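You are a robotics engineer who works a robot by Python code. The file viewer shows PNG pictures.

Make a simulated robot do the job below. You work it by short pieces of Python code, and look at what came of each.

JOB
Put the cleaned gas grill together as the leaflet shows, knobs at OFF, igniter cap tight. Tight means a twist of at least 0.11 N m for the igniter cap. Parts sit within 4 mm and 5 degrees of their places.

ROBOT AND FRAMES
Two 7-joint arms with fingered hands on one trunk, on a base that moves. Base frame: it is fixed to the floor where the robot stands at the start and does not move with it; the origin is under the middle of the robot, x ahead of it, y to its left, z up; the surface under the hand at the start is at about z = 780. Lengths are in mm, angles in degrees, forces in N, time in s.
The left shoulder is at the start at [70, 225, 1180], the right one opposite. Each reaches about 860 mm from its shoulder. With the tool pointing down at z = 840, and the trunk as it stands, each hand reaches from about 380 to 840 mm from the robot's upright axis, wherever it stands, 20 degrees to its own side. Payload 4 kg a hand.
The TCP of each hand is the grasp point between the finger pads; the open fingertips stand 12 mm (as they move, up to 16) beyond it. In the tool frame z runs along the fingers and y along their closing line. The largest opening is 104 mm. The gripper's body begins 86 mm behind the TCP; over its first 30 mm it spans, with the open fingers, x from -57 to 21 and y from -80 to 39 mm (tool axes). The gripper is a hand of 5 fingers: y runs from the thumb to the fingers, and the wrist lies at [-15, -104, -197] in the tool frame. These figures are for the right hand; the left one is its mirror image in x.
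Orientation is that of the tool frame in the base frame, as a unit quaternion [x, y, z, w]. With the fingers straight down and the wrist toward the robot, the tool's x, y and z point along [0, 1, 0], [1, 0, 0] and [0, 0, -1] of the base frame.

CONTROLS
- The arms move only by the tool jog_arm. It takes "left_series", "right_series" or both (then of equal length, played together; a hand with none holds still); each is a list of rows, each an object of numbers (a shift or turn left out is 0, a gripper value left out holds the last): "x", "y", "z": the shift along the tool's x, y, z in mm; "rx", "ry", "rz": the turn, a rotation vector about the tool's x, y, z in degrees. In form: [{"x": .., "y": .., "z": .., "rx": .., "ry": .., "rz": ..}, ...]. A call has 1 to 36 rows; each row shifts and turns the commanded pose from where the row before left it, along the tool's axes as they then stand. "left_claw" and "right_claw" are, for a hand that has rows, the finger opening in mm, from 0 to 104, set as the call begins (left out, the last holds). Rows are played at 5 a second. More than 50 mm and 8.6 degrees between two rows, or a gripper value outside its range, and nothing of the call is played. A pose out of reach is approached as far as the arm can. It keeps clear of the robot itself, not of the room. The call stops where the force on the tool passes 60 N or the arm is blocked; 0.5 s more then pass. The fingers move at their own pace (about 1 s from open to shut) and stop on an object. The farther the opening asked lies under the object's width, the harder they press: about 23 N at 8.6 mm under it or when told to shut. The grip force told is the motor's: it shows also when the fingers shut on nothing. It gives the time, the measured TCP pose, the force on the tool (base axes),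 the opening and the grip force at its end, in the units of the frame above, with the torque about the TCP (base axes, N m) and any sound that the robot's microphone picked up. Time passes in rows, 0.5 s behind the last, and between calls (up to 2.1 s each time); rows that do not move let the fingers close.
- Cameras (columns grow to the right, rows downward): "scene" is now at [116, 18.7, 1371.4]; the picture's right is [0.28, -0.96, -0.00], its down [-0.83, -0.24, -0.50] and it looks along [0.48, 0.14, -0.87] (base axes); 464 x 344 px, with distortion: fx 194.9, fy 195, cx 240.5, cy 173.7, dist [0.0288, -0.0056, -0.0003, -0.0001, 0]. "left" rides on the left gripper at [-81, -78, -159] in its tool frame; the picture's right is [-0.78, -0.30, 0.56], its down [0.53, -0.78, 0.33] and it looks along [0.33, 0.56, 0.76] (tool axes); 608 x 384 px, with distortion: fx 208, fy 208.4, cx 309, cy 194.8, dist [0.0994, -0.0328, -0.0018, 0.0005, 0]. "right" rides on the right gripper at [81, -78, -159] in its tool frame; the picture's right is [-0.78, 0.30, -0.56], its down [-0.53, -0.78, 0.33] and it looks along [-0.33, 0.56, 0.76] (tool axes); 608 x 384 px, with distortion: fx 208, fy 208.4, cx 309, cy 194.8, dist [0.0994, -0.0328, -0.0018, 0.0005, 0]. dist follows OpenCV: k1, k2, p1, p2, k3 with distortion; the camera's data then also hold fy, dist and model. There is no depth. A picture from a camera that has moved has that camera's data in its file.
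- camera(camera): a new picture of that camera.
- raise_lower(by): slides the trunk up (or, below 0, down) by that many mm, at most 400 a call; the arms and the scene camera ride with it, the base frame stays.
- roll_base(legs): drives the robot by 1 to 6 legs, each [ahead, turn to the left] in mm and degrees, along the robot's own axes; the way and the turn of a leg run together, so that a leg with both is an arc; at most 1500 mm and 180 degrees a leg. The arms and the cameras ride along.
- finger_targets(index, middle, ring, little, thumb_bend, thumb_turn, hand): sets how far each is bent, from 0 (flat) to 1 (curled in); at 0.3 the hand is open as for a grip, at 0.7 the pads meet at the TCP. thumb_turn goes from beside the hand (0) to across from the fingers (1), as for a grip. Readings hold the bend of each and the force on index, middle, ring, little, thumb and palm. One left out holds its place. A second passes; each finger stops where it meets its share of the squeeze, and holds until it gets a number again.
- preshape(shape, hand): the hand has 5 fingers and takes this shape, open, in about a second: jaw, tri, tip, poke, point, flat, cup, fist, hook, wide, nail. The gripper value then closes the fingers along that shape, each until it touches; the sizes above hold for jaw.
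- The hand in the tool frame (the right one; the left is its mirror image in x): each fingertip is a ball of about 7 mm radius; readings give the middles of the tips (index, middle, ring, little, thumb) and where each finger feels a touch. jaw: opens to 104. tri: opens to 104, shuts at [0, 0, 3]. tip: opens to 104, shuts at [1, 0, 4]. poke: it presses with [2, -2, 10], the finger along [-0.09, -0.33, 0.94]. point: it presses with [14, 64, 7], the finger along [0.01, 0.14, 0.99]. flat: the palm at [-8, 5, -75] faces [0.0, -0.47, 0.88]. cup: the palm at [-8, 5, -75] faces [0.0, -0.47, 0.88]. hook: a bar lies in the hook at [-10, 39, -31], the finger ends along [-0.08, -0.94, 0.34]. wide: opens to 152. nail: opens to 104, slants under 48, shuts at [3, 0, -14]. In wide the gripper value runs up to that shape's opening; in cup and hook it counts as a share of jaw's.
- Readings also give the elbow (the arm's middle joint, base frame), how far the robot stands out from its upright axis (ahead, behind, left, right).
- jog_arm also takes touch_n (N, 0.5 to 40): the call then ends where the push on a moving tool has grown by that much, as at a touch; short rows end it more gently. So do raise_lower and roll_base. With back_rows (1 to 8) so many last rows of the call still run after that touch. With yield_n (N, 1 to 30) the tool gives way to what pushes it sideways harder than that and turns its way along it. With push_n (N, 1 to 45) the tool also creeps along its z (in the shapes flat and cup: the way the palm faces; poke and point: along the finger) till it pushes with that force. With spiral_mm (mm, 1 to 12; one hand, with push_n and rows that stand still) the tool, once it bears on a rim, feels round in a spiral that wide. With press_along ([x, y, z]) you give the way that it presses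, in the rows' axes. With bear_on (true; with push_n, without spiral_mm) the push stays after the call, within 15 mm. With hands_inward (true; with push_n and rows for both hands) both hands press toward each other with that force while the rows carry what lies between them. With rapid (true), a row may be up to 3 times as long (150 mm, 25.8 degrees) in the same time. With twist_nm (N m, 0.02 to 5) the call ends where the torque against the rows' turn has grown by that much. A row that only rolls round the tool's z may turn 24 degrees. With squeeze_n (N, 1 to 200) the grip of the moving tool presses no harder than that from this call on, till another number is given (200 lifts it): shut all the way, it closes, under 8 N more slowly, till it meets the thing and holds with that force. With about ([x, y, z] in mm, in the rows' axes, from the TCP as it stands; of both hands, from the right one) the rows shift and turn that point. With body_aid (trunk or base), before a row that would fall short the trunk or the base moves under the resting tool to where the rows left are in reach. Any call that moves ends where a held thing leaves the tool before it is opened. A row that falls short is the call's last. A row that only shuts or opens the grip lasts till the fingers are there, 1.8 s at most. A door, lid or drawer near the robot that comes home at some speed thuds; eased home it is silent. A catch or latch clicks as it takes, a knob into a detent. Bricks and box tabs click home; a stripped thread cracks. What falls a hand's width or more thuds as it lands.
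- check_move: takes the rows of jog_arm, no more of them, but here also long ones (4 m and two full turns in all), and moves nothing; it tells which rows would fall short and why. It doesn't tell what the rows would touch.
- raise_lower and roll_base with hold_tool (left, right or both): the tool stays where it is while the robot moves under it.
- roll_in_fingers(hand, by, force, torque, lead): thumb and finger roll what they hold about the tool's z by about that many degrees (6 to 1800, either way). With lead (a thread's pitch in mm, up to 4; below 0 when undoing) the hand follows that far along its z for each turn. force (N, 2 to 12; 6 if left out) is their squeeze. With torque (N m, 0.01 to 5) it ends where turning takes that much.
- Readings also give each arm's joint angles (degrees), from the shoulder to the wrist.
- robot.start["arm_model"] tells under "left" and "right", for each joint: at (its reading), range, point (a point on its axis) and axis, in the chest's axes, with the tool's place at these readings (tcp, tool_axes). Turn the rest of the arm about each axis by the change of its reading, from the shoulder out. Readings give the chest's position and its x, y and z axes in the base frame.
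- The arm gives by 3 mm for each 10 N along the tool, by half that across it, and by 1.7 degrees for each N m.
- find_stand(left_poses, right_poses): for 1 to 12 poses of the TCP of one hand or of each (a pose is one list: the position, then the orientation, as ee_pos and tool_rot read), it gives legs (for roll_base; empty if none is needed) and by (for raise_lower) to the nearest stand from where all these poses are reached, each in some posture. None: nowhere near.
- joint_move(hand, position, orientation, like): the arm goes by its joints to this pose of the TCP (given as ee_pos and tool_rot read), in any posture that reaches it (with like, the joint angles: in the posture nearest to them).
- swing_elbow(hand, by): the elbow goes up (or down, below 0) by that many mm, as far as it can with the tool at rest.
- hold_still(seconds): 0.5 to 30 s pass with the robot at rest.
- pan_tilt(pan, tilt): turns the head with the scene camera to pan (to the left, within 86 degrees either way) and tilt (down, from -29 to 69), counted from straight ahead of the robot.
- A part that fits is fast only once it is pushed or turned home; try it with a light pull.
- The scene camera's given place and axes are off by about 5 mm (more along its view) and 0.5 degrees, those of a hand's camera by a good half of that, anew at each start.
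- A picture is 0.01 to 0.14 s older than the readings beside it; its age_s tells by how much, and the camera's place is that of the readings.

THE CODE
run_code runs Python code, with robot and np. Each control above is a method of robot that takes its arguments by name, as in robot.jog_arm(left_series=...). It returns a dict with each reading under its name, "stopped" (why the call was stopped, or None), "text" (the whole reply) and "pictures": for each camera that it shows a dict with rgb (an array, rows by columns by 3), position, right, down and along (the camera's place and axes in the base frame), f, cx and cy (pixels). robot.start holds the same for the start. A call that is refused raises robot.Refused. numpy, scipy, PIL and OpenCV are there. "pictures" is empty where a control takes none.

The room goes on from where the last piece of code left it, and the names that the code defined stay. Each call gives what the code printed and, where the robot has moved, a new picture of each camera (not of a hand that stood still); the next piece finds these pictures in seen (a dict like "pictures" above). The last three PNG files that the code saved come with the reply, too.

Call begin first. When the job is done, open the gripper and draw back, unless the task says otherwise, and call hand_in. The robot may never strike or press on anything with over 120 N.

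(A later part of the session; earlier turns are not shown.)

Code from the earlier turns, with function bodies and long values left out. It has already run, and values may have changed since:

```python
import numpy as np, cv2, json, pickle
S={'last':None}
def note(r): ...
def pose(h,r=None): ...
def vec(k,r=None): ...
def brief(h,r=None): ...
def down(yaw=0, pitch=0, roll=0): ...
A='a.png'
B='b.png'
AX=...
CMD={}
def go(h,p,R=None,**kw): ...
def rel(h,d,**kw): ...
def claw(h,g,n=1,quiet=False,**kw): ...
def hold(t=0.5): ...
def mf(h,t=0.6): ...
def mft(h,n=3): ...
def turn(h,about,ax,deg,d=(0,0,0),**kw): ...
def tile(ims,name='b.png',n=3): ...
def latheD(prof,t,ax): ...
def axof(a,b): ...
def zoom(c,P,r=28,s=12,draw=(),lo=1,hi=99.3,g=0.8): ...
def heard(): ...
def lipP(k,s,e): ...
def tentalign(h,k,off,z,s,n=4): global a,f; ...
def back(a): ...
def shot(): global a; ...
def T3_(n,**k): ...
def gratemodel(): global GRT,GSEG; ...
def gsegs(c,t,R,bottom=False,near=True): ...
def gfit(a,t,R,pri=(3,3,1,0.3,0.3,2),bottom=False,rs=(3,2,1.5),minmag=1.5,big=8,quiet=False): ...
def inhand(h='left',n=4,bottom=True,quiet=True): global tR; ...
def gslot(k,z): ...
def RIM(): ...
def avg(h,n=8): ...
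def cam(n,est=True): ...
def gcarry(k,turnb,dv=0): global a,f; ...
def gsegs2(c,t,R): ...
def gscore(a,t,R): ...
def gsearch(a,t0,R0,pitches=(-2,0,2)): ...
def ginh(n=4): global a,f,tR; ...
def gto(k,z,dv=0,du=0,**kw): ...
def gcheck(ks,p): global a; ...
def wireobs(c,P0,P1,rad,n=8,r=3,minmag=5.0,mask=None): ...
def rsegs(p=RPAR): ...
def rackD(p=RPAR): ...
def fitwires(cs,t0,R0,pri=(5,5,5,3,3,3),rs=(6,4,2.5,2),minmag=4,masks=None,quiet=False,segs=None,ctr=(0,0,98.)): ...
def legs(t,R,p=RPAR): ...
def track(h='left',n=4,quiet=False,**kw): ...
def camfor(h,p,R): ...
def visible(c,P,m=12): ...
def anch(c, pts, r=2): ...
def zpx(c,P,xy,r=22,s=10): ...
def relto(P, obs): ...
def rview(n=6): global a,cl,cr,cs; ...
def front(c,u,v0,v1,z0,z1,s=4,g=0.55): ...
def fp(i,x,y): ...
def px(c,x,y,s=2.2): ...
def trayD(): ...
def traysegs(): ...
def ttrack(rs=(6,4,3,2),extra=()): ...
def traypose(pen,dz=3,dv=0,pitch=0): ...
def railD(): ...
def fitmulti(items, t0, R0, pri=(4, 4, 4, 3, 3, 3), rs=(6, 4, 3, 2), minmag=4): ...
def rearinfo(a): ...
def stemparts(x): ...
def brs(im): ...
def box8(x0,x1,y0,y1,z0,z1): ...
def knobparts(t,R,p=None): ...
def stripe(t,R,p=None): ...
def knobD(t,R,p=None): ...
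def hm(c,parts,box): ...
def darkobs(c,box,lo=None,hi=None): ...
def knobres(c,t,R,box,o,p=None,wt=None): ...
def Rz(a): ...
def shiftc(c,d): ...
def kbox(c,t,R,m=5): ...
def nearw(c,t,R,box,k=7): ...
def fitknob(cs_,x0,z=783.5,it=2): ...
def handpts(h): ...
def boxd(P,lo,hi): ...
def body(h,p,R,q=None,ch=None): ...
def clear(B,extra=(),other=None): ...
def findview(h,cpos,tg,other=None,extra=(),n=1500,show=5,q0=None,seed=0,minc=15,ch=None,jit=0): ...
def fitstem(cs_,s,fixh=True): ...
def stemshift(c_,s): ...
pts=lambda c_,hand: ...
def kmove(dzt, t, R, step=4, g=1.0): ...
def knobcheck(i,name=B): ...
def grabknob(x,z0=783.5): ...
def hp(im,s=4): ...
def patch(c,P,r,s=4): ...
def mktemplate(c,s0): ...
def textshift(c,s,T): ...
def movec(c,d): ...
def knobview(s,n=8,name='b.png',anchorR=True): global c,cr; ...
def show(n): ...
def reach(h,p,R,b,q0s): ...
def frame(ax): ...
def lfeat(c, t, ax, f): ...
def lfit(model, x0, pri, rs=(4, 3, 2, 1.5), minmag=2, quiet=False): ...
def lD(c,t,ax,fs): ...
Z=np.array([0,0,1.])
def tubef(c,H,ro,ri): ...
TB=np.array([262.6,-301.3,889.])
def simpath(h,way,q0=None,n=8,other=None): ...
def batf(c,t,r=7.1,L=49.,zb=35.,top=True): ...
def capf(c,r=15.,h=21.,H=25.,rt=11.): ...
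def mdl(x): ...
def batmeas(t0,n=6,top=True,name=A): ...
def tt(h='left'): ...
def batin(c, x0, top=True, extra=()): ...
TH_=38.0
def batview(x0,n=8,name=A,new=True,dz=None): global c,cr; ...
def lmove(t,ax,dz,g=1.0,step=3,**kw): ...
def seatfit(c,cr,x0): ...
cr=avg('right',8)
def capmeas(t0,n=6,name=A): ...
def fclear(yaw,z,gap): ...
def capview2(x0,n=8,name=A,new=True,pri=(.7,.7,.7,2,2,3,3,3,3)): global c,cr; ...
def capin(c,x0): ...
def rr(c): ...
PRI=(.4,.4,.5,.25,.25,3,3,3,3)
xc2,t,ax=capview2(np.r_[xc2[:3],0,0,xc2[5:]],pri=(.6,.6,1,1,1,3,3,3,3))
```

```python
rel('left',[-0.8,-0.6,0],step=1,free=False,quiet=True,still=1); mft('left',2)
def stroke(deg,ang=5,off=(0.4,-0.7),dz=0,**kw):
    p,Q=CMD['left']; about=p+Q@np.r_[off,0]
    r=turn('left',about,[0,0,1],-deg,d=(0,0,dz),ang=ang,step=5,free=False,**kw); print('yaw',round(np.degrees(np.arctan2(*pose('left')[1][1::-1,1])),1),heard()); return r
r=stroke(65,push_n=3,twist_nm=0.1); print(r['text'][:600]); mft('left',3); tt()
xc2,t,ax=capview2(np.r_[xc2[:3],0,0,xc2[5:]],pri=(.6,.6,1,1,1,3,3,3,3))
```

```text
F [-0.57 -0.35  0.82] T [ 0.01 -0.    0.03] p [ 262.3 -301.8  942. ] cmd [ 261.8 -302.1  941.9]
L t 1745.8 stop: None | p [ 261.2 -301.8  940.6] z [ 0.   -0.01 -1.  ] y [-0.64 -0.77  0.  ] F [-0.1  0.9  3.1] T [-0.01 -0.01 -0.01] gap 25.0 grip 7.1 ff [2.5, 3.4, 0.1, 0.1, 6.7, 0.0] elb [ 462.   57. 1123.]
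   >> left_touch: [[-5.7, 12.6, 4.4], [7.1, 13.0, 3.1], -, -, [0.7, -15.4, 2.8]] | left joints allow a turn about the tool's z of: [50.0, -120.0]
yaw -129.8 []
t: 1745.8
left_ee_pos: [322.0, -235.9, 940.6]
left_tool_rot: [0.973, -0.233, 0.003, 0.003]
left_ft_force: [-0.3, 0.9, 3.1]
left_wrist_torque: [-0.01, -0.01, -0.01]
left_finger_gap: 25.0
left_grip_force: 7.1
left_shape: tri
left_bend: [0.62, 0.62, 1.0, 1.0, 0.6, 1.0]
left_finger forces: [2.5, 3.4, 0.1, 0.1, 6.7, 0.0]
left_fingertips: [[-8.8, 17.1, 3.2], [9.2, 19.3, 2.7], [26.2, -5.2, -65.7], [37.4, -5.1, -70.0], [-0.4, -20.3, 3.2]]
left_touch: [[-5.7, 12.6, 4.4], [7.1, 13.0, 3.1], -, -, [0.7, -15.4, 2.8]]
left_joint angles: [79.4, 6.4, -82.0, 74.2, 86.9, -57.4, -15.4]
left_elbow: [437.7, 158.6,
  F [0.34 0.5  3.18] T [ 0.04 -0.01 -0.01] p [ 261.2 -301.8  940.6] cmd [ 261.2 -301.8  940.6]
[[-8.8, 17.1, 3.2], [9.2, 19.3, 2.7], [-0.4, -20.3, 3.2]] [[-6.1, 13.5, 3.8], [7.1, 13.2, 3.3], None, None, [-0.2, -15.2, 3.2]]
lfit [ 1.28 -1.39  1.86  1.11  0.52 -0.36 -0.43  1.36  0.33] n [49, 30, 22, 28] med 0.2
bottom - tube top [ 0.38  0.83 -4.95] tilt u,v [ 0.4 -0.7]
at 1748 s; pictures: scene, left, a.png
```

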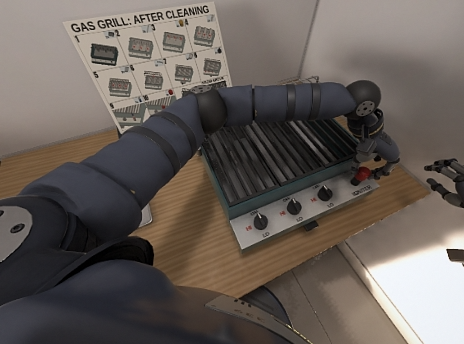

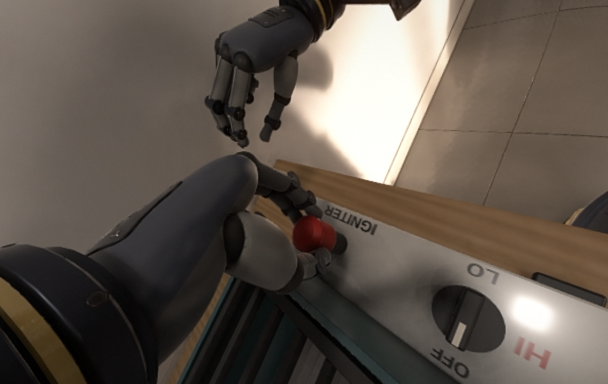

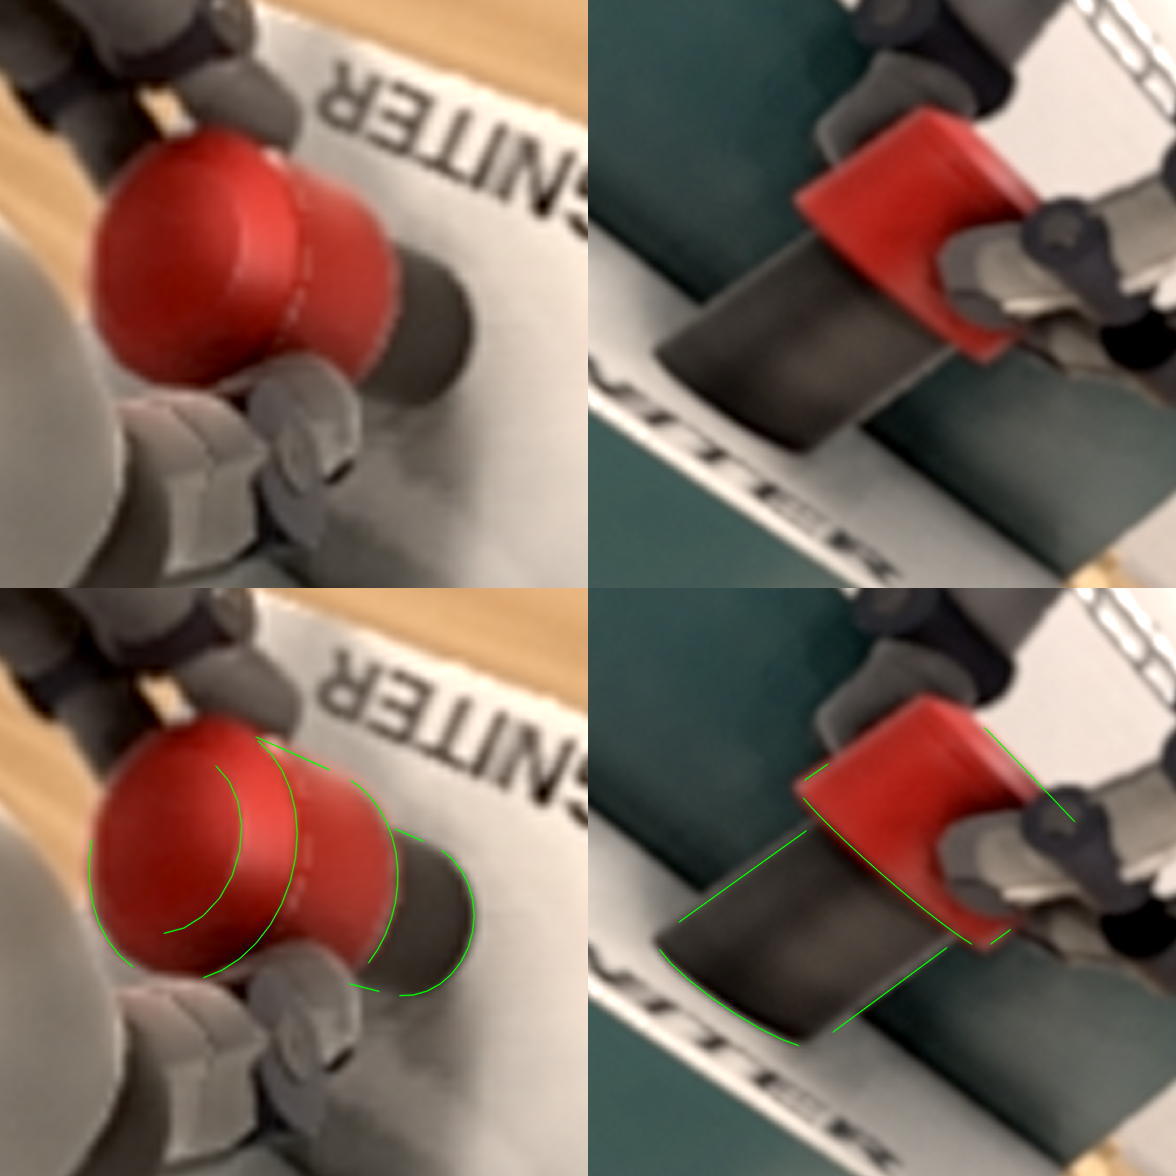

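```python
def yawL(): return np.degrees(np.arctan2(*CMD['left'][1][1::-1,1]))
def capz(n=6):
    global cr
    cr=avg('right',n)
    fR=[('sil',15.8,1.5,6,1,4),('sil',15.8,1.5,6,-1,4),('arc',15.8,0,-65,65,18)]
    tR=[('sil',11.6,4,22,1,10),('sil',11.6,4,22,-1,10),('arc',11.6,0,-60,60,12)]
    m=lambda x:[(shiftc(cr,x[3:5]),TB+[0,x[0],TH_+x[1]],axof(0,x[2]),fR,1),(shiftc(cr,x[3:5]),TB,Z,tR,1)]
    x=lfit(m,S.get('cz',[0.5,-5,0,1.4,0.3]),[2,3,3,2,2],rs=(2.5,2,1.5),quiet=True); S['cz']=x; print('cap v,z,tilt',x[:3].round(2)); return x,m(x)
def regrip(y=-62,sq=7):
    rel('left',[0,0,0.8],step=1,free=False,quiet=True)
    claw('left',40,n=3,squeeze_n=sq,quiet=True)
    z=TB[2]+TH_+S['cz'][1]+19.2
    go('left',np.r_[AX,z]-down(y)@[0.4,-0.7,0],down(y),ang=8,step=8,free=False,still=1,quiet=True,touch_n=4)
    claw('left',0,n=6,squeeze_n=sq,quiet=True); F,T=mft('left',2)
    if np.hypot(*F[:2])>1.2:
        rel('left',np.r_[np.clip(F[:2]*0.35,-1.2,1.2),0],step=1,free=False,quiet=True,still=1); F,T=mft('left',2)
    tt(); return F,T
p,Q=CMD['left']; AX=(p+Q@[0.4,-0.7,0])[:2]+[.2,.2]; print(AX)
capz(); TOT=65
for k in range(2):
    regrip(); y0=yawL()
    r=stroke(68,push_n=2.5,twist_nm=0.1); TOT+=y0-yawL(); F,T=mft('left',3); x,M=capz(); print('total',round(TOT))
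    if r['stopped']: break
tile([zoom(M[0][0],TB+[0,0,35],60,5),zoom(M[0][0],TB+[0,0,35],60,5,lD(*M[0][:4])+lD(*M[1][:4]))],A,2)
```

```text
[ 262.16 -301.35]
cap v,z,tilt [ 0.74 -4.81 -0.24]
  F [ 0.96 -1.43  0.56] T [-0.   -0.02  0.01] p [ 263.  -301.7  939.1] cmd [ 262.1 -302.2  941.4]
  F [0.36 0.12 0.6 ] T [-0.01  0.02  0.02] p [ 263.1 -302.1  939.2] cmd [ 262.5 -302.7  941.4]
[[-9.2, 17.4, 4.1], [9.3, 17.8, 4.1], [-0.3, -22.3, 2.6]] [[-7.1, 12.3, 3.7], [6.5, 13.1, 3.4], None, None, [-0.4, -17.5, 3.4]]
L t 1760.2 stop: None | p [ 260.9 -301.5  939.3] z [-0.  0. -1.] y [-0.64 -0.77  0.  ] F [-0.4 -1.1  2.6] T [ 0.03  0.03 -0.01] gap 22.6 grip 7.3 ff [5.4, 2.4, 0.1, 0.0, 6.1, 0.0] elb [ 455.   56. 1115.]
   >> left_touch: [[-8.5, 12.9, 3.6], [6.1, 13.8, 3.8], -, -, [-0.6, -16.7, 2.6]] | left joints allow a turn about the tool's z of: [50.0, -120.0]
yaw -130.1 []
  F [-0.05 -1.44  2.96] T [-0.01  0.01  0.01] p [ 260.8 -301.4  939.3] cmd [ 260.9 -301.5  939.3]
cap v,z,tilt [ 0.69 -5.21 -0.64]
total 133
  F [-0.73  0.21  0.74] T [-0.   -0.01  0.01] p [ 264.1 -302.6  939.3] cmd [ 262.1 -302.2  941. ]
[[-8.5, 16.6, 3.9], [8.8, 17.0, 4.2], [-0.4, -21.6, 2.9]] [[-6.2, 12.6, 3.7], [8.2, 12.1, 3.2], None, None, [1.1, -17.1, 2.5]]
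L t 1772.8 stop: None | p [ 262.  -301.   938.1] z [ 0.    0.01 -1.  ] y [-0.65 -0.76 -0.01] F [-2.6 -1.1  2.3] T [-0.01  0.03  0.02] gap 24.6 grip 6.6 ff [3.5, 4.6, 0.0, 0.0, 6.0, 0.0] elb [ 457.   53. 1118.]
   >> left_touch: [[-6.4, 14.2, 4.5], [8.2, 12.7, 4.2], -, -, [1.4, -15.6, 1.7]] | left joints allow a turn about the tool's z of: [50.0, -120.0]
yaw -130.2 []
  F [-2.51 -1.21  2.16] T [-0.02  0.02  0.01] p [ 262.  -301.   938.1] cmd [ 262.  -301.   938.1]
cap v,z,tilt [ 0.26 -5.58 -0.43]
total 201
at 1774 s; pictures: scene, a.png
```

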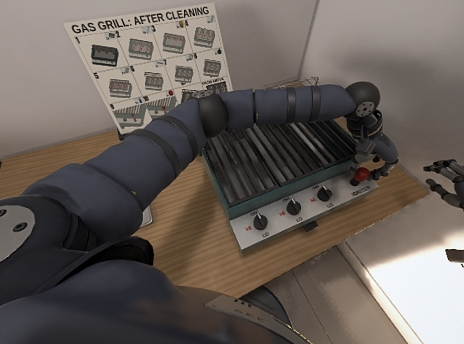

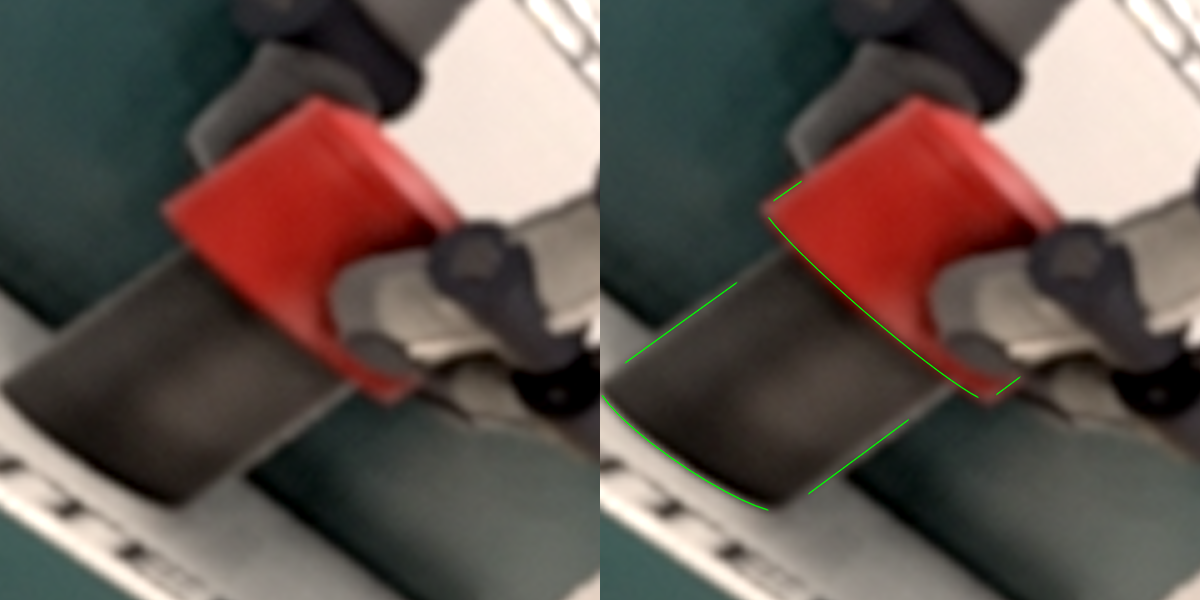

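```python
for k in range(3):
    regrip(); y0=yawL()
    r=stroke(68,ang=4,push_n=2.5,twist_nm=0.1); TOT+=y0-yawL(); F,T=mft('left',3); x,M=capz(); print('total',round(TOT))
    if r['stopped'] or T[2]>0.045: break
tile([zoom(M[0][0],TB+[0,0,35],60,5),zoom(M[0][0],TB+[0,0,35],60,5,lD(*M[0][:4])+lD(*M[1][:4]))],A,2)
```

```text
F [ 0.78  0.45 -0.12] T [-0.02  0.   -0.01] p [ 262.7 -303.6  940.5] cmd [ 262.1 -302.2  940.6]
[[-9.0, 15.7, 4.5], [7.6, 15.5, 4.0], [0.2, -22.9, 3.3]] [[-8.4, 11.9, 4.5], [5.4, 12.5, 4.4], None, None, [-1.0, -17.6, 3.1]]
L t 1785.6 stop: None | p [ 262.  -302.5  940.3] z [-0.   -0.01 -1.  ] y [-0.64 -0.77  0.01] F [-2.   0.5  2.8] T [ 0.02  0.07 -0.01] gap 21.3 grip 7.1 ff [5.0, 2.6, 0.0, 0.0, 6.5, 0.1] elb [ 457.   58. 1109.]
   >> left_touch: [[-8.2, 12.1, 3.6], [6.2, 11.4, 3.8], -, -, [-0.1, -17.3, 3.3]] | left joints allow a turn about the tool's z of: [50.0, -120.0]
yaw -130.0 []
  F [-1.68  0.98  2.99] T [-0.    0.01  0.03] p [ 262.  -302.6  940.3] cmd [ 262.  -302.5  940.3]
cap v,z,tilt [ 0.14 -5.89 -0.29]
total 269
  F [-0.6  -1.94  0.62] T [-0.03 -0.    0.02] p [ 262.5 -304.   937.8] cmd [ 262.1 -302.2  940.3]
  F [0.22 0.07 0.36] T [0.01 0.01 0.02] p [ 262.5 -304.2  937.8] cmd [ 261.9 -302.8  940.3]
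[[-9.2, 16.3, 4.8], [8.0, 15.9, 2.8], [0.7, -22.9, 3.5]] [[-5.8, 11.5, 4.2], [6.7, 11.7, 2.7], None, None, [0.8, -17.6, 3.0]]
L t 1800.5 stop: None | p [ 261.  -302.8  938.7] z [-0. -0. -1.] y [-0.64 -0.77  0.  ] F [-3.2  3.2  2.2] T [0.06 0.02 0.06] gap 21.8 grip 7.4 ff [3.4, 4.0, 0.1, 0.1, 7.8, 0.0] elb [ 456.   56. 1109.]
   >> left_touch: [[-5.7, 11.0, 4.5], [7.7, 10.6, 3.4], -, -, [1.7, -18.4, 3.2]] | left joints allow a turn about the tool's z of: [50.0, -120.0]
yaw -130.1 []
  F [-3.21  2.89  2.51] T [-0.   -0.01  0.04] p [ 261.  -302.8  938.7] cmd [ 261.  -302.8  938.7]
cap v,z,tilt [ 0.08 -6.2  -0.39]
total 337
  F [ 1.27 -1.16  0.16] T [ 0.    0.01 -0.01] p [ 263.  -301.5  938.7] cmd [ 262.1 -302.2  940. ]
  F [ 0.42 -0.34  0.72] T [-0.04 -0.02  0.01] p [ 263.1 -303.3  938. ] cmd [ 262.6 -302.6  940. ]
[[-7.6, 15.6, 3.8], [9.4, 15.9, 3.7], [1.3, -23.4, 3.3]] [[-7.3, 11.1, 3.8], [6.2, 10.4, 4.3], None, None, [-1.3, -18.3, 3.3]]
L t 1815.6 stop: None | p [ 262.1 -302.9  937.6] z [ 0.    0.01 -1.  ] y [-0.64 -0.77 -0.01] F [-2.2 -1.5  2.3] T [0.   0.02 0.03] gap 22.8 grip 7.1 ff [5.1, 3.0, 0.1, 0.0, 4.6, 0.0] elb [ 452.   53. 1103.]
   >> left_touch: [[-7.8, 12.3, 4.1], [6.0, 11.7, 4.0], -, -, [-0.7, -16.7, 3.6]] | left joints allow a turn about the tool's z of: [50.0, -120.0]
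yaw -130.0 []
  F [-2.15 -1.47  1.86] T [-0.02  0.01  0.02] p [ 262.2 -302.9  937.6] cmd [ 262.1 -302.9  937.6]
cap v,z,tilt [ 1.   -6.54 -0.59]
total 405
at 1817 s; pictures: scene, a.png
```

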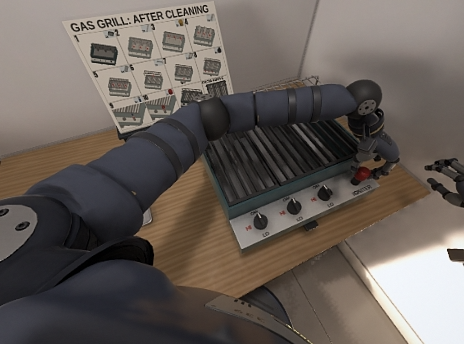

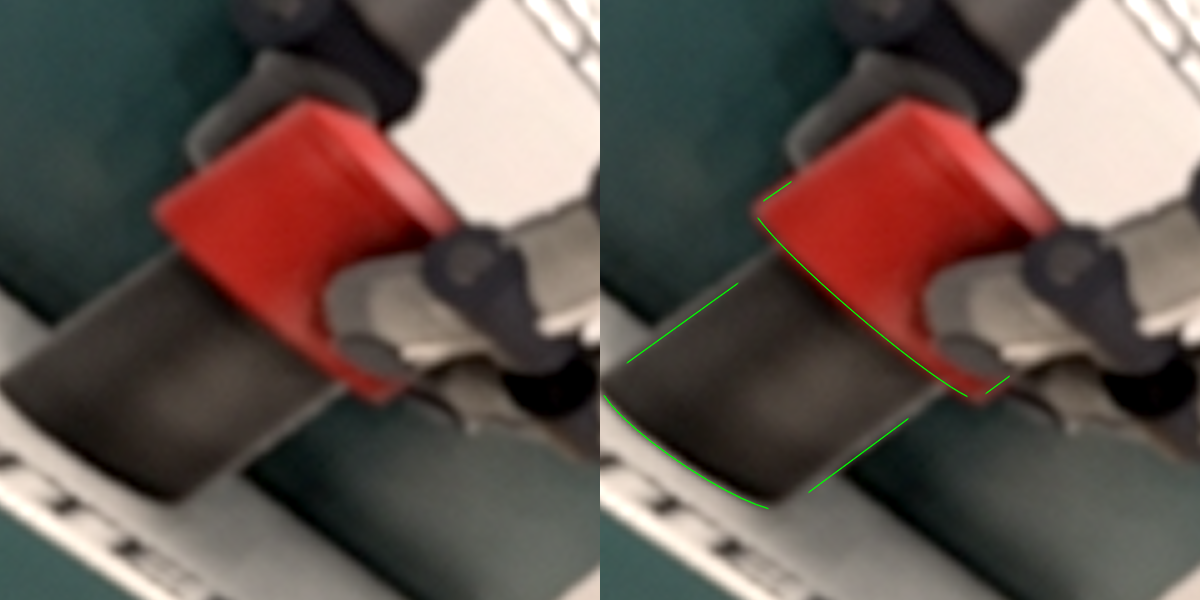

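```python
rel('left',[0,0,0.8],step=1,free=False,quiet=True); claw('left',42,n=3,squeeze_n=7,quiet=True)
r=note(robot.swing_elbow(hand='left',by=45)); print(r['stopped']); brief('left')
for k in range(3):
    regrip(); y0=yawL()
    r=stroke(68,ang=4,push_n=2,twist_nm=0.1); TOT+=y0-yawL(); F,T=mft('left',3); x,M=capz(); print('total',round(TOT))
    if r['stopped'] or T[2]>0.055: break
tile([zoom(M[0][0],TB+[0,0,35],60,5),zoom(M[0][0],TB+[0,0,35],60,5,lD(*M[0][:4])+lD(*M[1][:4]))],A,2)
```

```text
None
L t 1820.2 stop: None | p [ 263.  -302.9  935.8] z [ 0.    0.01 -1.  ] y [-0.64 -0.77 -0.01] F [-0.3  0.2  0.3] T [-0.02  0.   -0.01] gap 41.3 grip 0.1 ff [0.1, 0.0, 0.0, 0.0, 0.0, 0.1] elb [ 460.   53. 1147.]
  F [-0.23 -1.78 -0.05] T [0.   0.01 0.01] p [ 263.3 -301.6  938.5] cmd [ 262.1 -302.2  939.7]
  F [-0.15 -0.68  0.28] T [0.03 0.02 0.01] p [ 263.2 -301.9  938.3] cmd [ 262.1 -302.8  939.7]
[[-9.5, 17.2, 4.6], [9.0, 17.8, 4.3], [-0.8, -22.2, 1.9]] [[-5.8, 13.0, 4.1], [7.8, 12.2, 3.8], None, None, [0.7, -15.9, 2.2]]
L t 1832.1 stop: None | p [ 260.5 -300.   937.2] z [ 0.01  0.   -1.  ] y [-0.64 -0.77 -0.01] F [-0.3 -1.3  1.7] T [-0.01 -0.02  0.03] gap 24.6 grip 7.1 ff [3.8, 2.8, 0.0, 0.0, 6.0, 0.1] elb [ 465.   53. 1144.]
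   >> left_touch: [[-6.1, 13.4, 4.3], [8.3, 12.7, 3.5], -, -, [0.8, -16.4, 2.8]] | left joints allow a turn about the tool's z of: [50.0, -120.0]
yaw -129.8 []
  F [-0.49 -0.88  1.32] T [-0.03  0.01  0.03] p [ 260.7 -300.2  937.5] cmd [ 260.5 -300.   937.2]
cap v,z,tilt [ 0.44 -6.96 -0.5 ]
total 473
  F [ 0.89 -0.31  0.2 ] T [-0.01 -0.   -0.01] p [ 263.4 -304.   940.2] cmd [ 262.1 -302.2  939.2]
[[-8.7, 15.4, 4.3], [9.2, 14.4, 4.1], [-0.1, -25.2, 2.8]] [[-7.2, 10.2, 4.0], [6.0, 9.5, 3.7], None, None, [-1.2, -18.6, 2.2]]
L t 1845.5 stop: None | p [ 259.9 -303.8  938.1] z [-0.01 -0.   -1.  ] y [-0.64 -0.77  0.01] F [-4.8 -1.8  1.5] T [-0.02  0.01  0.05] gap 22.8 grip 6.2 ff [5.5, 4.1, 0.1, 0.1, 4.8, 0.0] elb [ 462.   54. 1144.]
   >> left_touch: [[-7.9, 10.7, 4.1], [6.4, 10.0, 4.0], -, -, [-0.8, -18.1, 3.2]] | left joints allow a turn about the tool's z of: [50.0, -120.0]
yaw -130.1 []
  F [-3.7  -0.87  1.86] T [-0.02  0.03  0.01] p [ 259.9 -303.8  938. ] cmd [ 259.9 -303.8  938.1]
cap v,z,tilt [ 0.41 -7.19 -0.65]
total 541
  F [ 1.51 -0.82  0.07] T [-0.01 -0.01  0.03] p [ 266.6 -303.2  937.3] cmd [ 262.1 -302.2  939. ]
  F [ 1.6  -0.67  0.03] T [-0.01 -0.01  0.02] p [ 266.6 -303.2  937.3] cmd [ 262.7 -302.4  939. ]
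[[-9.6, 16.5, 4.2], [7.9, 14.8, 3.7], [-0.8, -24.8, 2.5]] [[-7.2, 12.0, 4.1], [5.5, 10.8, 3.4], None, None, [-0.1, -19.1, 2.9]]
L t 1860.0 stop: None | p [ 263.9 -303.8  936.6] z [-0.   -0.01 -1.  ] y [-0.64 -0.77  0.01] F [-2.1 -5.8  2. ] T [-0.02  0.03  0.07] gap 25.1 grip 7.2 ff [6.3, 3.9, 0.1, 0.1, 3.5, 0.1] elb [ 462.   58. 1136.]
   >> left_touch: [[-7.8, 14.1, 3.9], [3.6, 12.0, 4.3], -, -, [0.9, -15.4, 2.3]] | left joints allow a turn about the tool's z of: [50.0, -130.0]
yaw -130.0 []
  F [-3.01 -5.46  1.95] T [-0.01  0.04  0.  ] p [ 263.6 -303.6  936.7] cmd [ 263.9 -303.8  936.6]
cap v,z,tilt [ 0.67 -7.64 -0.84]
total 609
at 1862 s; pictures: scene, a.png
```

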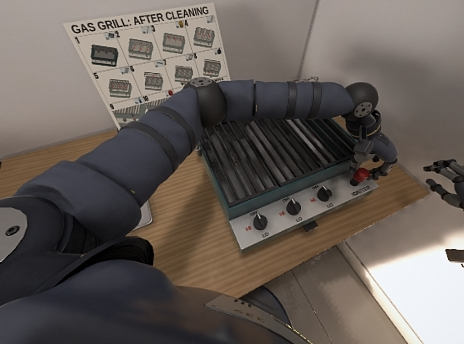

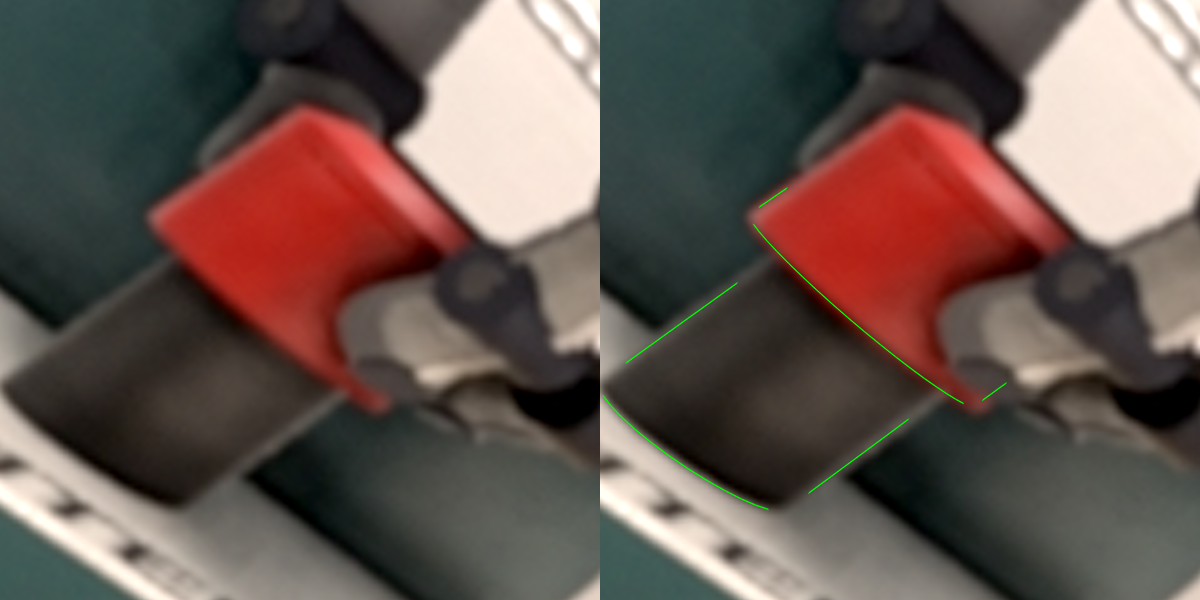

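```python
def centre():
    P=np.array([S['last']['left_fingertips'][i] for i in (0,1,4)],float)[:,:2]
    A_=2*(P[1:]-P[0]); b=(P[1:]**2).sum(1)-(P[0]**2).sum(); x=np.linalg.solve(A_,b)
    d=np.array([P[0]*.25+P[1]*.25+P[2]*.5]).ravel()+[0,0.8]
    return (x+d)/2
print(centre())
AX=np.array([261.3,-300.6])
for k in range(3):
    regrip(); y0=yawL(); off=centre(); print('off',off.round(1))
    r=stroke(68,ang=4,off=off,push_n=2,twist_nm=0.1); TOT+=y0-yawL(); F,T=mft('left',3); x,M=capz(); print('total',round(TOT))
    if r['stopped'] or T[2]>0.055 or np.hypot(*F[:2])>5: break
tile([zoom(M[0][0],TB+[0,0,35],60,5),zoom(M[0][0],TB+[0,0,35],60,5,lD(*M[0][:4])+lD(*M[1][:4]))],A,2)
```

```text
[-1.25 -2.19]
  F [ 1.57 -0.37 -0.08] T [-0.03  0.01 -0.01] p [ 263.7 -300.2  936. ] cmd [ 261.3 -301.4  938.6]
  F [0.91 0.09 0.37] T [-0.05 -0.03  0.02] p [ 263.9 -300.3  936. ] cmd [ 261.8 -301.5  938.6]
[[-8.7, 20.4, 4.1], [7.6, 17.9, 4.5], [0.9, -19.8, 3.8]] [[-6.8, 15.3, 3.4], [6.5, 14.0, 4.0], None, None, [-1.1, -14.7, 2.9]]
off [-1.6  0.4]
L t 1875.6 stop: None | p [ 263.9 -301.   935.1] z [ 0.01  0.01 -1.  ] y [-0.64 -0.77 -0.01] F [ 1.6 -1.9  2.9] T [-0.03  0.04  0.03] gap 24.0 grip 6.7 ff [3.7, 3.7, 0.0, 0.0, 6.1, 0.0] elb [ 460.   54. 1135.]
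   >> left_touch: [[-7.6, 15.2, 3.8], [6.4, 13.7, 4.2], -, -, [-1.1, -13.5, 3.5]] | left joints allow a turn about the tool's z of: [50.0, -120.0]
yaw -130.1 []
  F [ 2.2  -1.94  2.39] T [-0.01 -0.   -0.  ] p [ 263.8 -301.1  935. ] cmd [ 263.9 -301.   935.1]
cap v,z,tilt [ 0.37 -8.34 -0.76]
total 677
  F [-0.26 -1.6   0.24] T [-0.    0.02 -0.03] p [ 262.  -303.   936.8] cmd [ 261.3 -301.4  937.9]
  F [-0.36 -1.02  0.  ] T [ 0.01 -0.   -0.02] p [ 262.  -303.   936.8] cmd [ 261.2 -302.   937.9]
[[-9.1, 17.0, 4.4], [9.9, 18.6, 3.8], [0.2, -20.8, 3.1]] [[-5.6, 13.1, 4.1], [8.3, 14.2, 3.9], None, None, [-0.4, -15.4, 2.8]]
off [ 1.1 -0.5]
L t 1889.9 stop: None | p [ 259.8 -300.2  936.1] z [-0. -0. -1.] y [-0.64 -0.77  0.  ] F [-0.6 -0.6  2.7] T [ 0.04 -0.02  0.06] gap 24.3 grip 7.1 ff [3.0, 4.3, 0.0, 0.0, 6.9, 0.0] elb [ 462.   56. 1134.]
   >> left_touch: [[-4.8, 12.9, 3.9], [7.8, 14.1, 4.0], -, -, [0.8, -14.8, 2.9]] | left joints allow a turn about the tool's z of: [50.0, -120.0]
yaw -130.1 []
  F [-0.96 -1.48  1.07] T [0.01 0.03 0.02] p [ 260.2 -300.1  936.4] cmd [ 259.8 -300.2  936.1]
cap v,z,tilt [ 0.44 -8.7  -0.6 ]
total 745
  F [ 0.54 -0.66  0.05] T [ 0.02 -0.01  0.01] p [ 260.8 -302.7  938.7] cmd [ 261.3 -301.4  937.5]
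[[-9.2, 18.0, 5.3], [8.8, 17.6, 4.0], [0.6, -21.7, 2.8]] [[-6.8, 12.9, 4.8], [5.2, 13.7, 4.7], None, None, [-0.6, -16.5, 2.7]]
off [-0.2 -1. ]
L t 1902.5 stop: None | p [ 261.4 -301.   937.6] z [ 0. -0. -1.] y [-0.64 -0.77 -0.  ] F [ 2.  -3.3  0.4] T [-0.01 -0.01  0.01] gap 23.4 grip 7.1 ff [4.0, 3.6, 0.1, 0.0, 6.4, 0.0] elb [ 462.   55. 1131.]
   >> left_touch: [[-6.8, 13.2, 3.3], [6.2, 13.3, 3.7], -, -, [-0.8, -15.9, 2.8]] | left joints allow a turn about the tool's z of: [50.0, -120.0]
yaw -130.1 []
  F [ 2.87 -2.22  0.99] T [ 0.   -0.01 -0.01] p [ 261.5 -300.9  937.6] cmd [ 261.4 -301.   937.6]
cap v,z,tilt [ 0.41 -9.08 -0.62]
total 813
at 1904 s; pictures: scene, a.png
```

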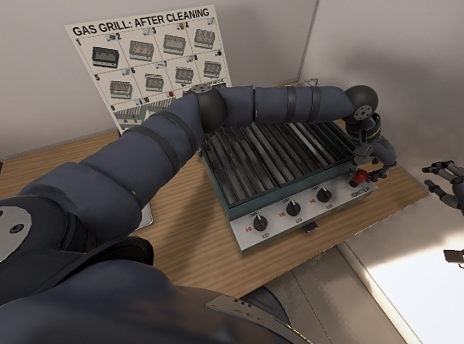

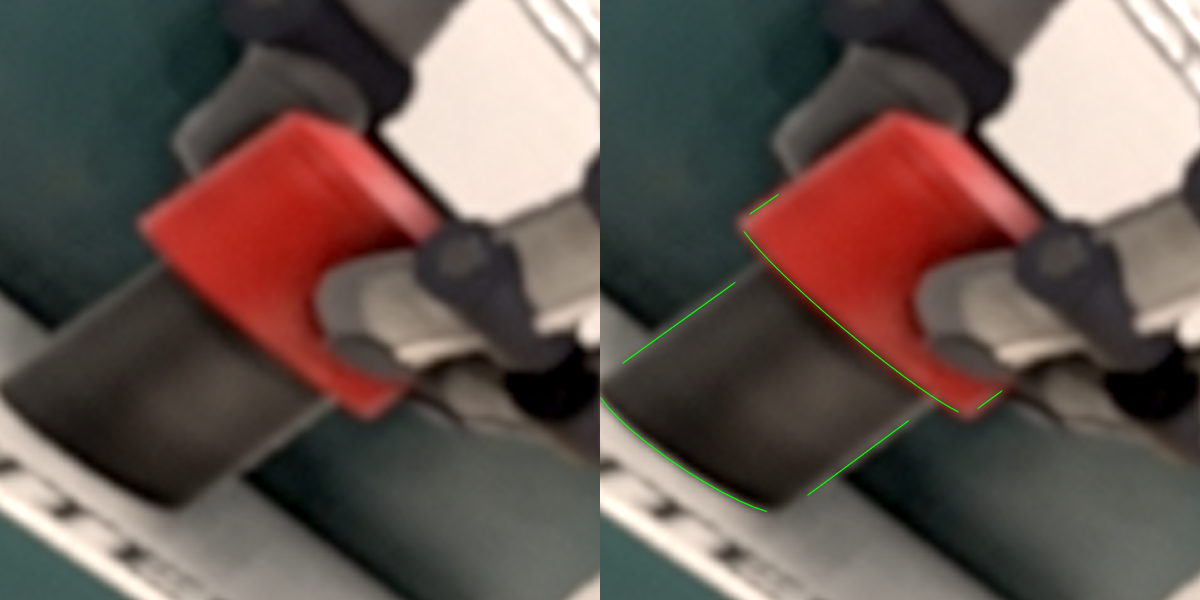

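```python
AX=np.array([261.6,-301.0])
def run(n):
    global TOT,M
    for k in range(n):
        regrip(); y0=yawL(); off=centre(); print('off',off.round(1))
        r=stroke(68,ang=4,off=off,push_n=2,twist_nm=0.1); TOT+=y0-yawL(); F,T=mft('left',3); x,M=capz(); print('total',round(TOT))
        if r['stopped'] or T[2]>0.055 or np.hypot(*F[:2])>5: break
    tile([zoom(M[0][0],TB+[0,0,35],60,5),zoom(M[0][0],TB+[0,0,35],60,5,lD(*M[0][:4])+lD(*M[1][:4]))],A,2)
run(4)
```

```text
F [ 0.   -1.1   0.13] T [ 0.01 -0.02 -0.02] p [ 260.8 -302.8  937. ] cmd [ 261.6 -301.8  937.1]
[[-9.1, 16.8, 3.4], [8.6, 18.6, 3.9], [-0.1, -20.8, 2.5]] [[-6.1, 12.5, 4.3], [8.4, 13.8, 4.1], None, None, [-0.3, -14.8, 1.9]]
off [ 0.7 -0.6]
L t 1915.2 stop: None | p [ 261.2 -300.3  937.4] z [-0.    0.01 -1.  ] y [-0.64 -0.77 -0.  ] F [0.3 0.7 3.9] T [0.07 0.01 0.05] gap 24.0 grip 7.5 ff [3.1, 3.2, 0.1, 0.0, 7.3, 0.0] elb [ 457.   53. 1126.]
   >> left_touch: [[-5.6, 12.9, 3.6], [8.2, 12.6, 3.8], -, -, [1.4, -15.6, 2.6]] | left joints allow a turn about the tool's z of: [50.0, -120.0]
yaw -130.1 []
  F [0.71 1.06 2.48] T [ 0.02 -0.02  0.02] p [ 261.1 -300.3  937.4] cmd [ 261.2 -300.3  937.4]
cap v,z,tilt [ 0.38 -9.41 -0.67]
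total 882
  F [ 0.1  -0.26  0.  ] T [-0.   -0.01  0.01] p [ 260.5 -302.8  934.8] cmd [ 261.6 -301.8  936.8]
[[-9.2, 18.4, 4.0], [8.3, 18.9, 3.8], [-0.5, -21.4, 2.9]] [[-7.2, 12.3, 4.2], [6.0, 14.8, 3.7], None, None, [1.1, -16.1, 3.5]]
off [-0.2 -0.5]
L t 1928.0 stop: None | p [ 259.3 -302.1  933.3] z [-0.  0. -1.] y [-0.64 -0.77 -0.  ] F [1.9 2.1 2.8] T [ 0.02 -0.03 -0.02] gap 25.2 grip 6.9 ff [2.6, 2.6, 0.0, 0.0, 7.3, 0.1] elb [ 457.   56. 1121.]
   >> left_touch: [[-8.3, 12.4, 3.6], [5.9, 13.7, 4.0], -, -, [0.1, -16.6, 3.0]] | left joints allow a turn about the tool's z of: [50.0, -120.0]
yaw -130.0 []
  F [1.1  2.89 2.46] T [ 0.02 -0.04  0.03] p [ 259.4 -302.2  933.2] cmd [ 259.3 -302.1  933.3]
cap v,z,tilt [ 0.98 -9.62 -0.51]
total 949
  F [-0.47 -2.22 -0.21] T [-0.02  0.01 -0.01] p [ 261.9 -301.7  935.5] cmd [ 261.6 -301.8  936.6]
  F [-0.34 -0.16  0.2 ] T [-0.03  0.    0.01] p [ 261.9 -302.1  935.3] cmd [ 261.4 -302.6  936.6]
[[-9.6, 16.4, 3.4], [9.0, 18.6, 3.7], [0.4, -20.9, 3.4]] [[-5.8, 13.1, 4.1], [8.4, 12.6, 3.5], None, None, [0.2, -16.5, 3.0]]
off [ 0.9 -0.7]
L t 1942.2 stop: None | p [ 262.1 -300.7  935.3] z [ 0.  0. -1.] y [-0.64 -0.77 -0.  ] F [-0.3 -3.3  1.7] T [-0.02  0.03  0.02] gap 23.8 grip 6.7 ff [4.3, 3.9, 0.0, 0.1, 5.5, 0.0] elb [ 461.   56. 1121.]
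   >> left_touch: [[-6.6, 12.4, 3.9], [8.2, 13.5, 3.5], -, -, [0.9, -14.4, 2.9]] | left joints allow a turn about the tool's z of: [50.0, -120.0]
yaw -130.0 []
  F [-1.15 -2.56  1.11] T [-0.01  0.01  0.01] p [ 262.1 -300.6  935.3] cmd [ 262.1 -300.7  935.3]
cap v,z,tilt [  0.37 -10.09  -0.59]
total 1017
  F [ 0.28  0.12 -0.06] T [ 0.   -0.01 -0.01] p [ 261.6 -301.1  933.7] cmd [ 261.6 -301.8  936.1]
[[-8.2, 19.5, 4.0], [9.7, 19.7, 4.0], [0.7, -21.0, 3.1]] [[-6.6, 14.5, 3.9], [6.3, 13.9, 4.0], None, None, [-1.0, -15.5, 2.8]]
off [0.8 0.2]
L t 1955.4 stop: None | p [ 260.4 -301.3  933.4] z [-0.01 -0.01 -1.  ] y [-0.65 -0.76  0.01] F [ 2.8 -1.2  2. ] T [ 0.02 -0.01  0.1 ] gap 26.1 grip 6.6 ff [2.0, 5.4, 0.0, 0.1, 6.2, 0.0] elb [ 457.   57. 1114.]
   >> left_touch: [[-6.5, 14.1, 3.5], [5.7, 14.5, 3.8], -, -, [-1.2, -15.6, 3.2]] | left joints allow a turn about the tool's z of: [50.0, -120.0]
yaw -130.2 []
  F [ 2.65 -1.53  1.78] T [ 0.01 -0.01  0.1 ] p [ 260.1 -301.2  933.4] cmd [ 260.4 -301.3  933.4]
cap v,z,tilt [  0.24 -10.39  -0.54]
total 1086
at 1957 s; pictures: scene, left, a.png
```

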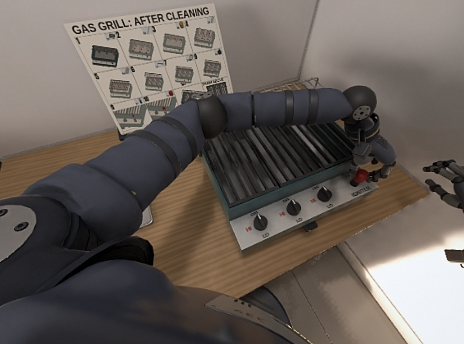

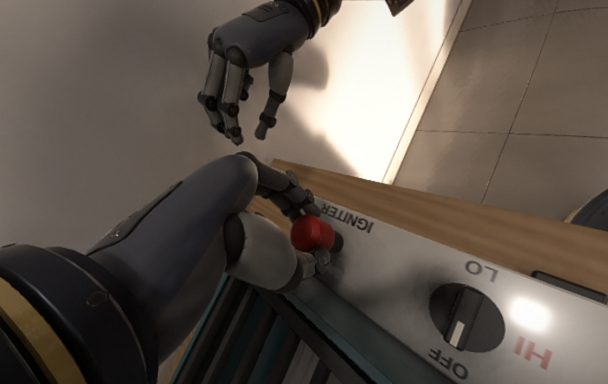

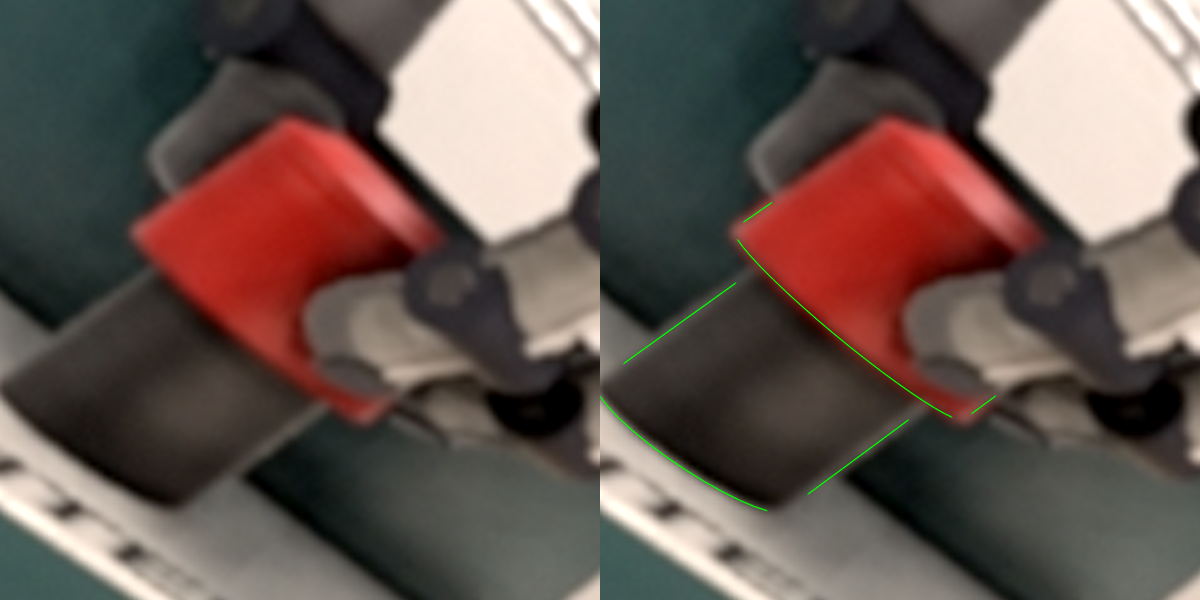

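```python
def tq(n=8):
    F=[];T=[]
    for i in range(n): F.append(mf('left',0.5)); T.append(vec('left_wrist_torque'))
    F=np.mean(F,0); Tz=np.array(T)[:,2]; return F,Tz.mean(),Tz.std()/np.sqrt(n)
regrip(y=-80,sq=12); off=centre(); F,T0,e=tq(10); print('base',F.round(1),round(T0,3),round(e,3),off.round(1)); brief('left')
log=[]
for k in range(14):
    r=stroke(3,ang=1.5,off=off,quiet=True); F,T,e=tq(5); log.append(T)
    print('  F',F.round(1),'Tz',round(T,3),'+-',round(e,3),S['last']['left_finger forces'],heard())
    if r['stopped'] or T>0.135 or np.hypot(*F[:2])>5: break
tt()
```

```text
F [ 0.87 -0.44  0.06] T [-0.   -0.01  0.03] p [ 262.4 -300.2  934.6] cmd [ 261.3 -301.8  935.8]
[[-9.8, 18.5, 4.1], [9.4, 18.0, 3.3], [0.3, -19.4, 2.5]] [[-7.8, 14.4, 4.2], [5.8, 13.0, 3.8], None, None, [-0.7, -15.4, 2.9]]
base [ 1.1 -0.5 -0.2] -0.009 0.006 [-0.3  0.4]
L t 1968.9 stop: None | p [ 262.4 -300.3  934.6] z [ 0.  0. -1.] y [ 0.17 -0.99 -0.  ] F [ 0.7 -0.8  0.3] T [-0.01 -0.01 -0.01] gap 25.2 grip 11.6 ff [6.9, 4.8, 0.0, 0.0, 10.8, 0.0] elb [ 453.   47. 1127.]
   >> left_mean force: [0.95, 0.02, -0.19] | left_touch: [[-7.5, 13.4, 4.2], [5.5, 14.8, 4.0], -, -, [-0.4, -15.1, 2.5]] | right_mean force: [-0.26, 0.13, -0.13]
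yaw -82.5 []
  F [ 2.5 -0.6 -0. ] Tz 0.056 +- 0.013 [6.8, 5.8, 0.0, 0.0, 10.3, 0.0] []
yaw -85.7 []
  F [ 2.6 -1.2  0.1] Tz 0.11 +- 0.009 [7.0, 8.1, 0.0, 0.1, 10.1, 0.0] []
yaw -88.6 []
  F [ 2.6 -1.2  0.4] Tz 0.12 +- 0.006 [6.7, 8.1, 0.0, 0.0, 10.1, 0.1] []
yaw -91.8 []
  F [ 1.7 -2.8 -0.2] Tz 0.112 +- 0.005 [7.2, 7.2, 0.1, 0.0, 9.4, 0.0] []
yaw -94.8 []
  F [-0.2 -2.1 -0. ] Tz 0.14 +- 0.006 [7.1, 7.5, 0.0, 0.1, 9.0, 0.0] []
[[-7.7, 18.6, 4.0], [7.9, 18.0, 3.3], [0.8, -20.1, 2.9]] [[-7.2, 14.3, 4.1], [4.7, 15.1, 4.4], None, None, [-0.8, -15.2, 2.8]]
at 1985 s; pictures: scene, left
```

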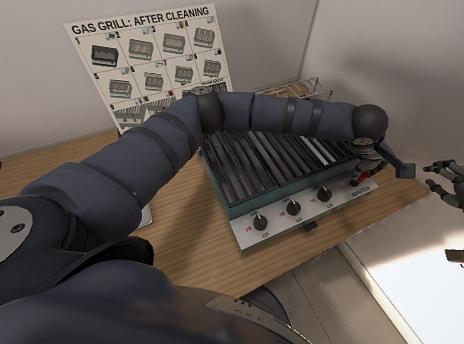

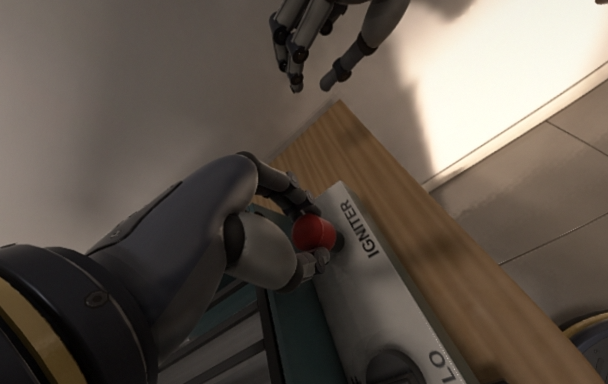

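```python
for k in range(7):
    r=stroke(3,ang=1.5,off=centre(),quiet=True); h_=heard(); F,T,e=tq(6); log.append(T)
    print('  F',F.round(1),'Tz',round(T,3),'+-',round(e,3),S['last']['left_finger forces'],h_,heard())
    if r['stopped'] or T>0.165 or np.hypot(*F[:2])>5 or h_ or T<max(log)-0.035: break
F,T,e=tq(12); print('hold',F.round(1),round(T,3),round(e,3)); tt(); x,M=capz()
```

```text
yaw -97.5 []
  F [-0.3 -0.2 -0.2] Tz 0.148 +- 0.009 [5.7, 4.8, 0.0, 0.1, 9.8, 0.0] [] []
yaw -100.6 []
  F [-0.4 -0.1 -0.1] Tz 0.137 +- 0.009 [6.7, 6.9, 0.0, 0.0, 9.8, 0.0] [] []
yaw -103.2 []
  F [ 0.6 -2.6 -0.2] Tz 0.168 +- 0.005 [7.5, 7.2, 0.0, 0.0, 9.1, 0.0] [] []
hold [ 0.6 -2.8 -0. ] 0.155 0.009
[[-9.8, 18.8, 4.1], [8.1, 17.8, 5.0], [0.8, -20.1, 2.9]] [[-7.7, 13.5, 3.9], [6.3, 13.9, 4.2], None, None, [-1.0, -14.7, 3.2]]
cap v,z,tilt [  0.72 -10.23  -0.22]
at 2002 s; pictures: scene, left
```

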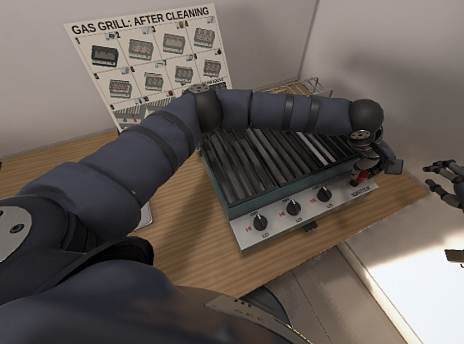

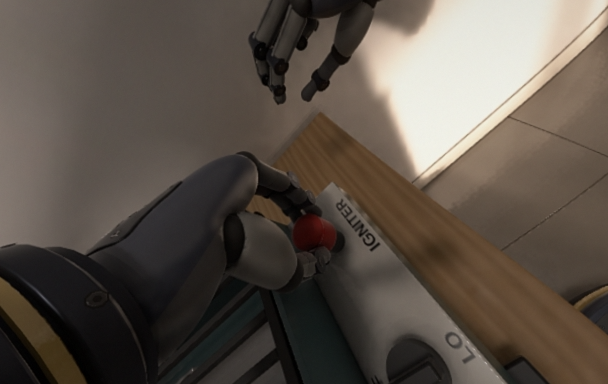

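```python
claw('left',42,n=4,squeeze_n=12); print(heard()); F,T,e=tq(8); print('free baseline',F.round(1),round(T,3))
rel('left',[0,0,62],step=6,free=False,still=1,touch_n=4); hold(.5)
x,M=capz(8); c=avg('left',6)
D=latheD([(0,15.8,24.6,15.8),(29,10.9,29,10.9)],TB+[0,0,TH_+x[1]],Z)
tile([zoom(M[0][0],TB+[0,0,35],60,5),zoom(M[0][0],TB+[0,0,35],60,5,D),zoom(c,TB+[0,0,35],37.5,8)],A,3)
```

```text
L t 2004.0 stop: None | p [ 261.1 -300.   936.4] z [ 0.    0.01 -1.  ] y [-0.23 -0.97 -0.01] F [-0.5 -0.4 -1.2] T [-0.04 -0.02  0.03] gap 41.2 grip 0.1 ff [0.1, 0.0, 0.0, 0.0, 0.1, 0.0] elb [ 465.   60. 1126.]
   >> left_mean force: [0.78, -0.84, -0.1] | right_mean force: [0.05, -0.13, -0.18] | left joints allow a turn about the tool's z of: [80.0, -100.0]
[]
free baseline [-0.1 -0.1 -0.1] 0.001
L t 2010.9 stop: None | p [ 262.4 -299.8  997.1] z [ 0.  0. -1.] y [-0.23 -0.97 -0.  ] F [0.3 0.4 0.1] T [ 0.    0.01 -0.03] gap 41.2 grip 0.0 ff [0.0, 0.0, 0.1, 0.1, 0.1, 0.1] elb [ 469.   57. 1154.]
   >> left joints allow a turn about the tool's z of: [80.0, -100.0]
cap v,z,tilt [  0.48 -10.36  -0.4 ]
at 2011 s; pictures: scene, left, a.png
```

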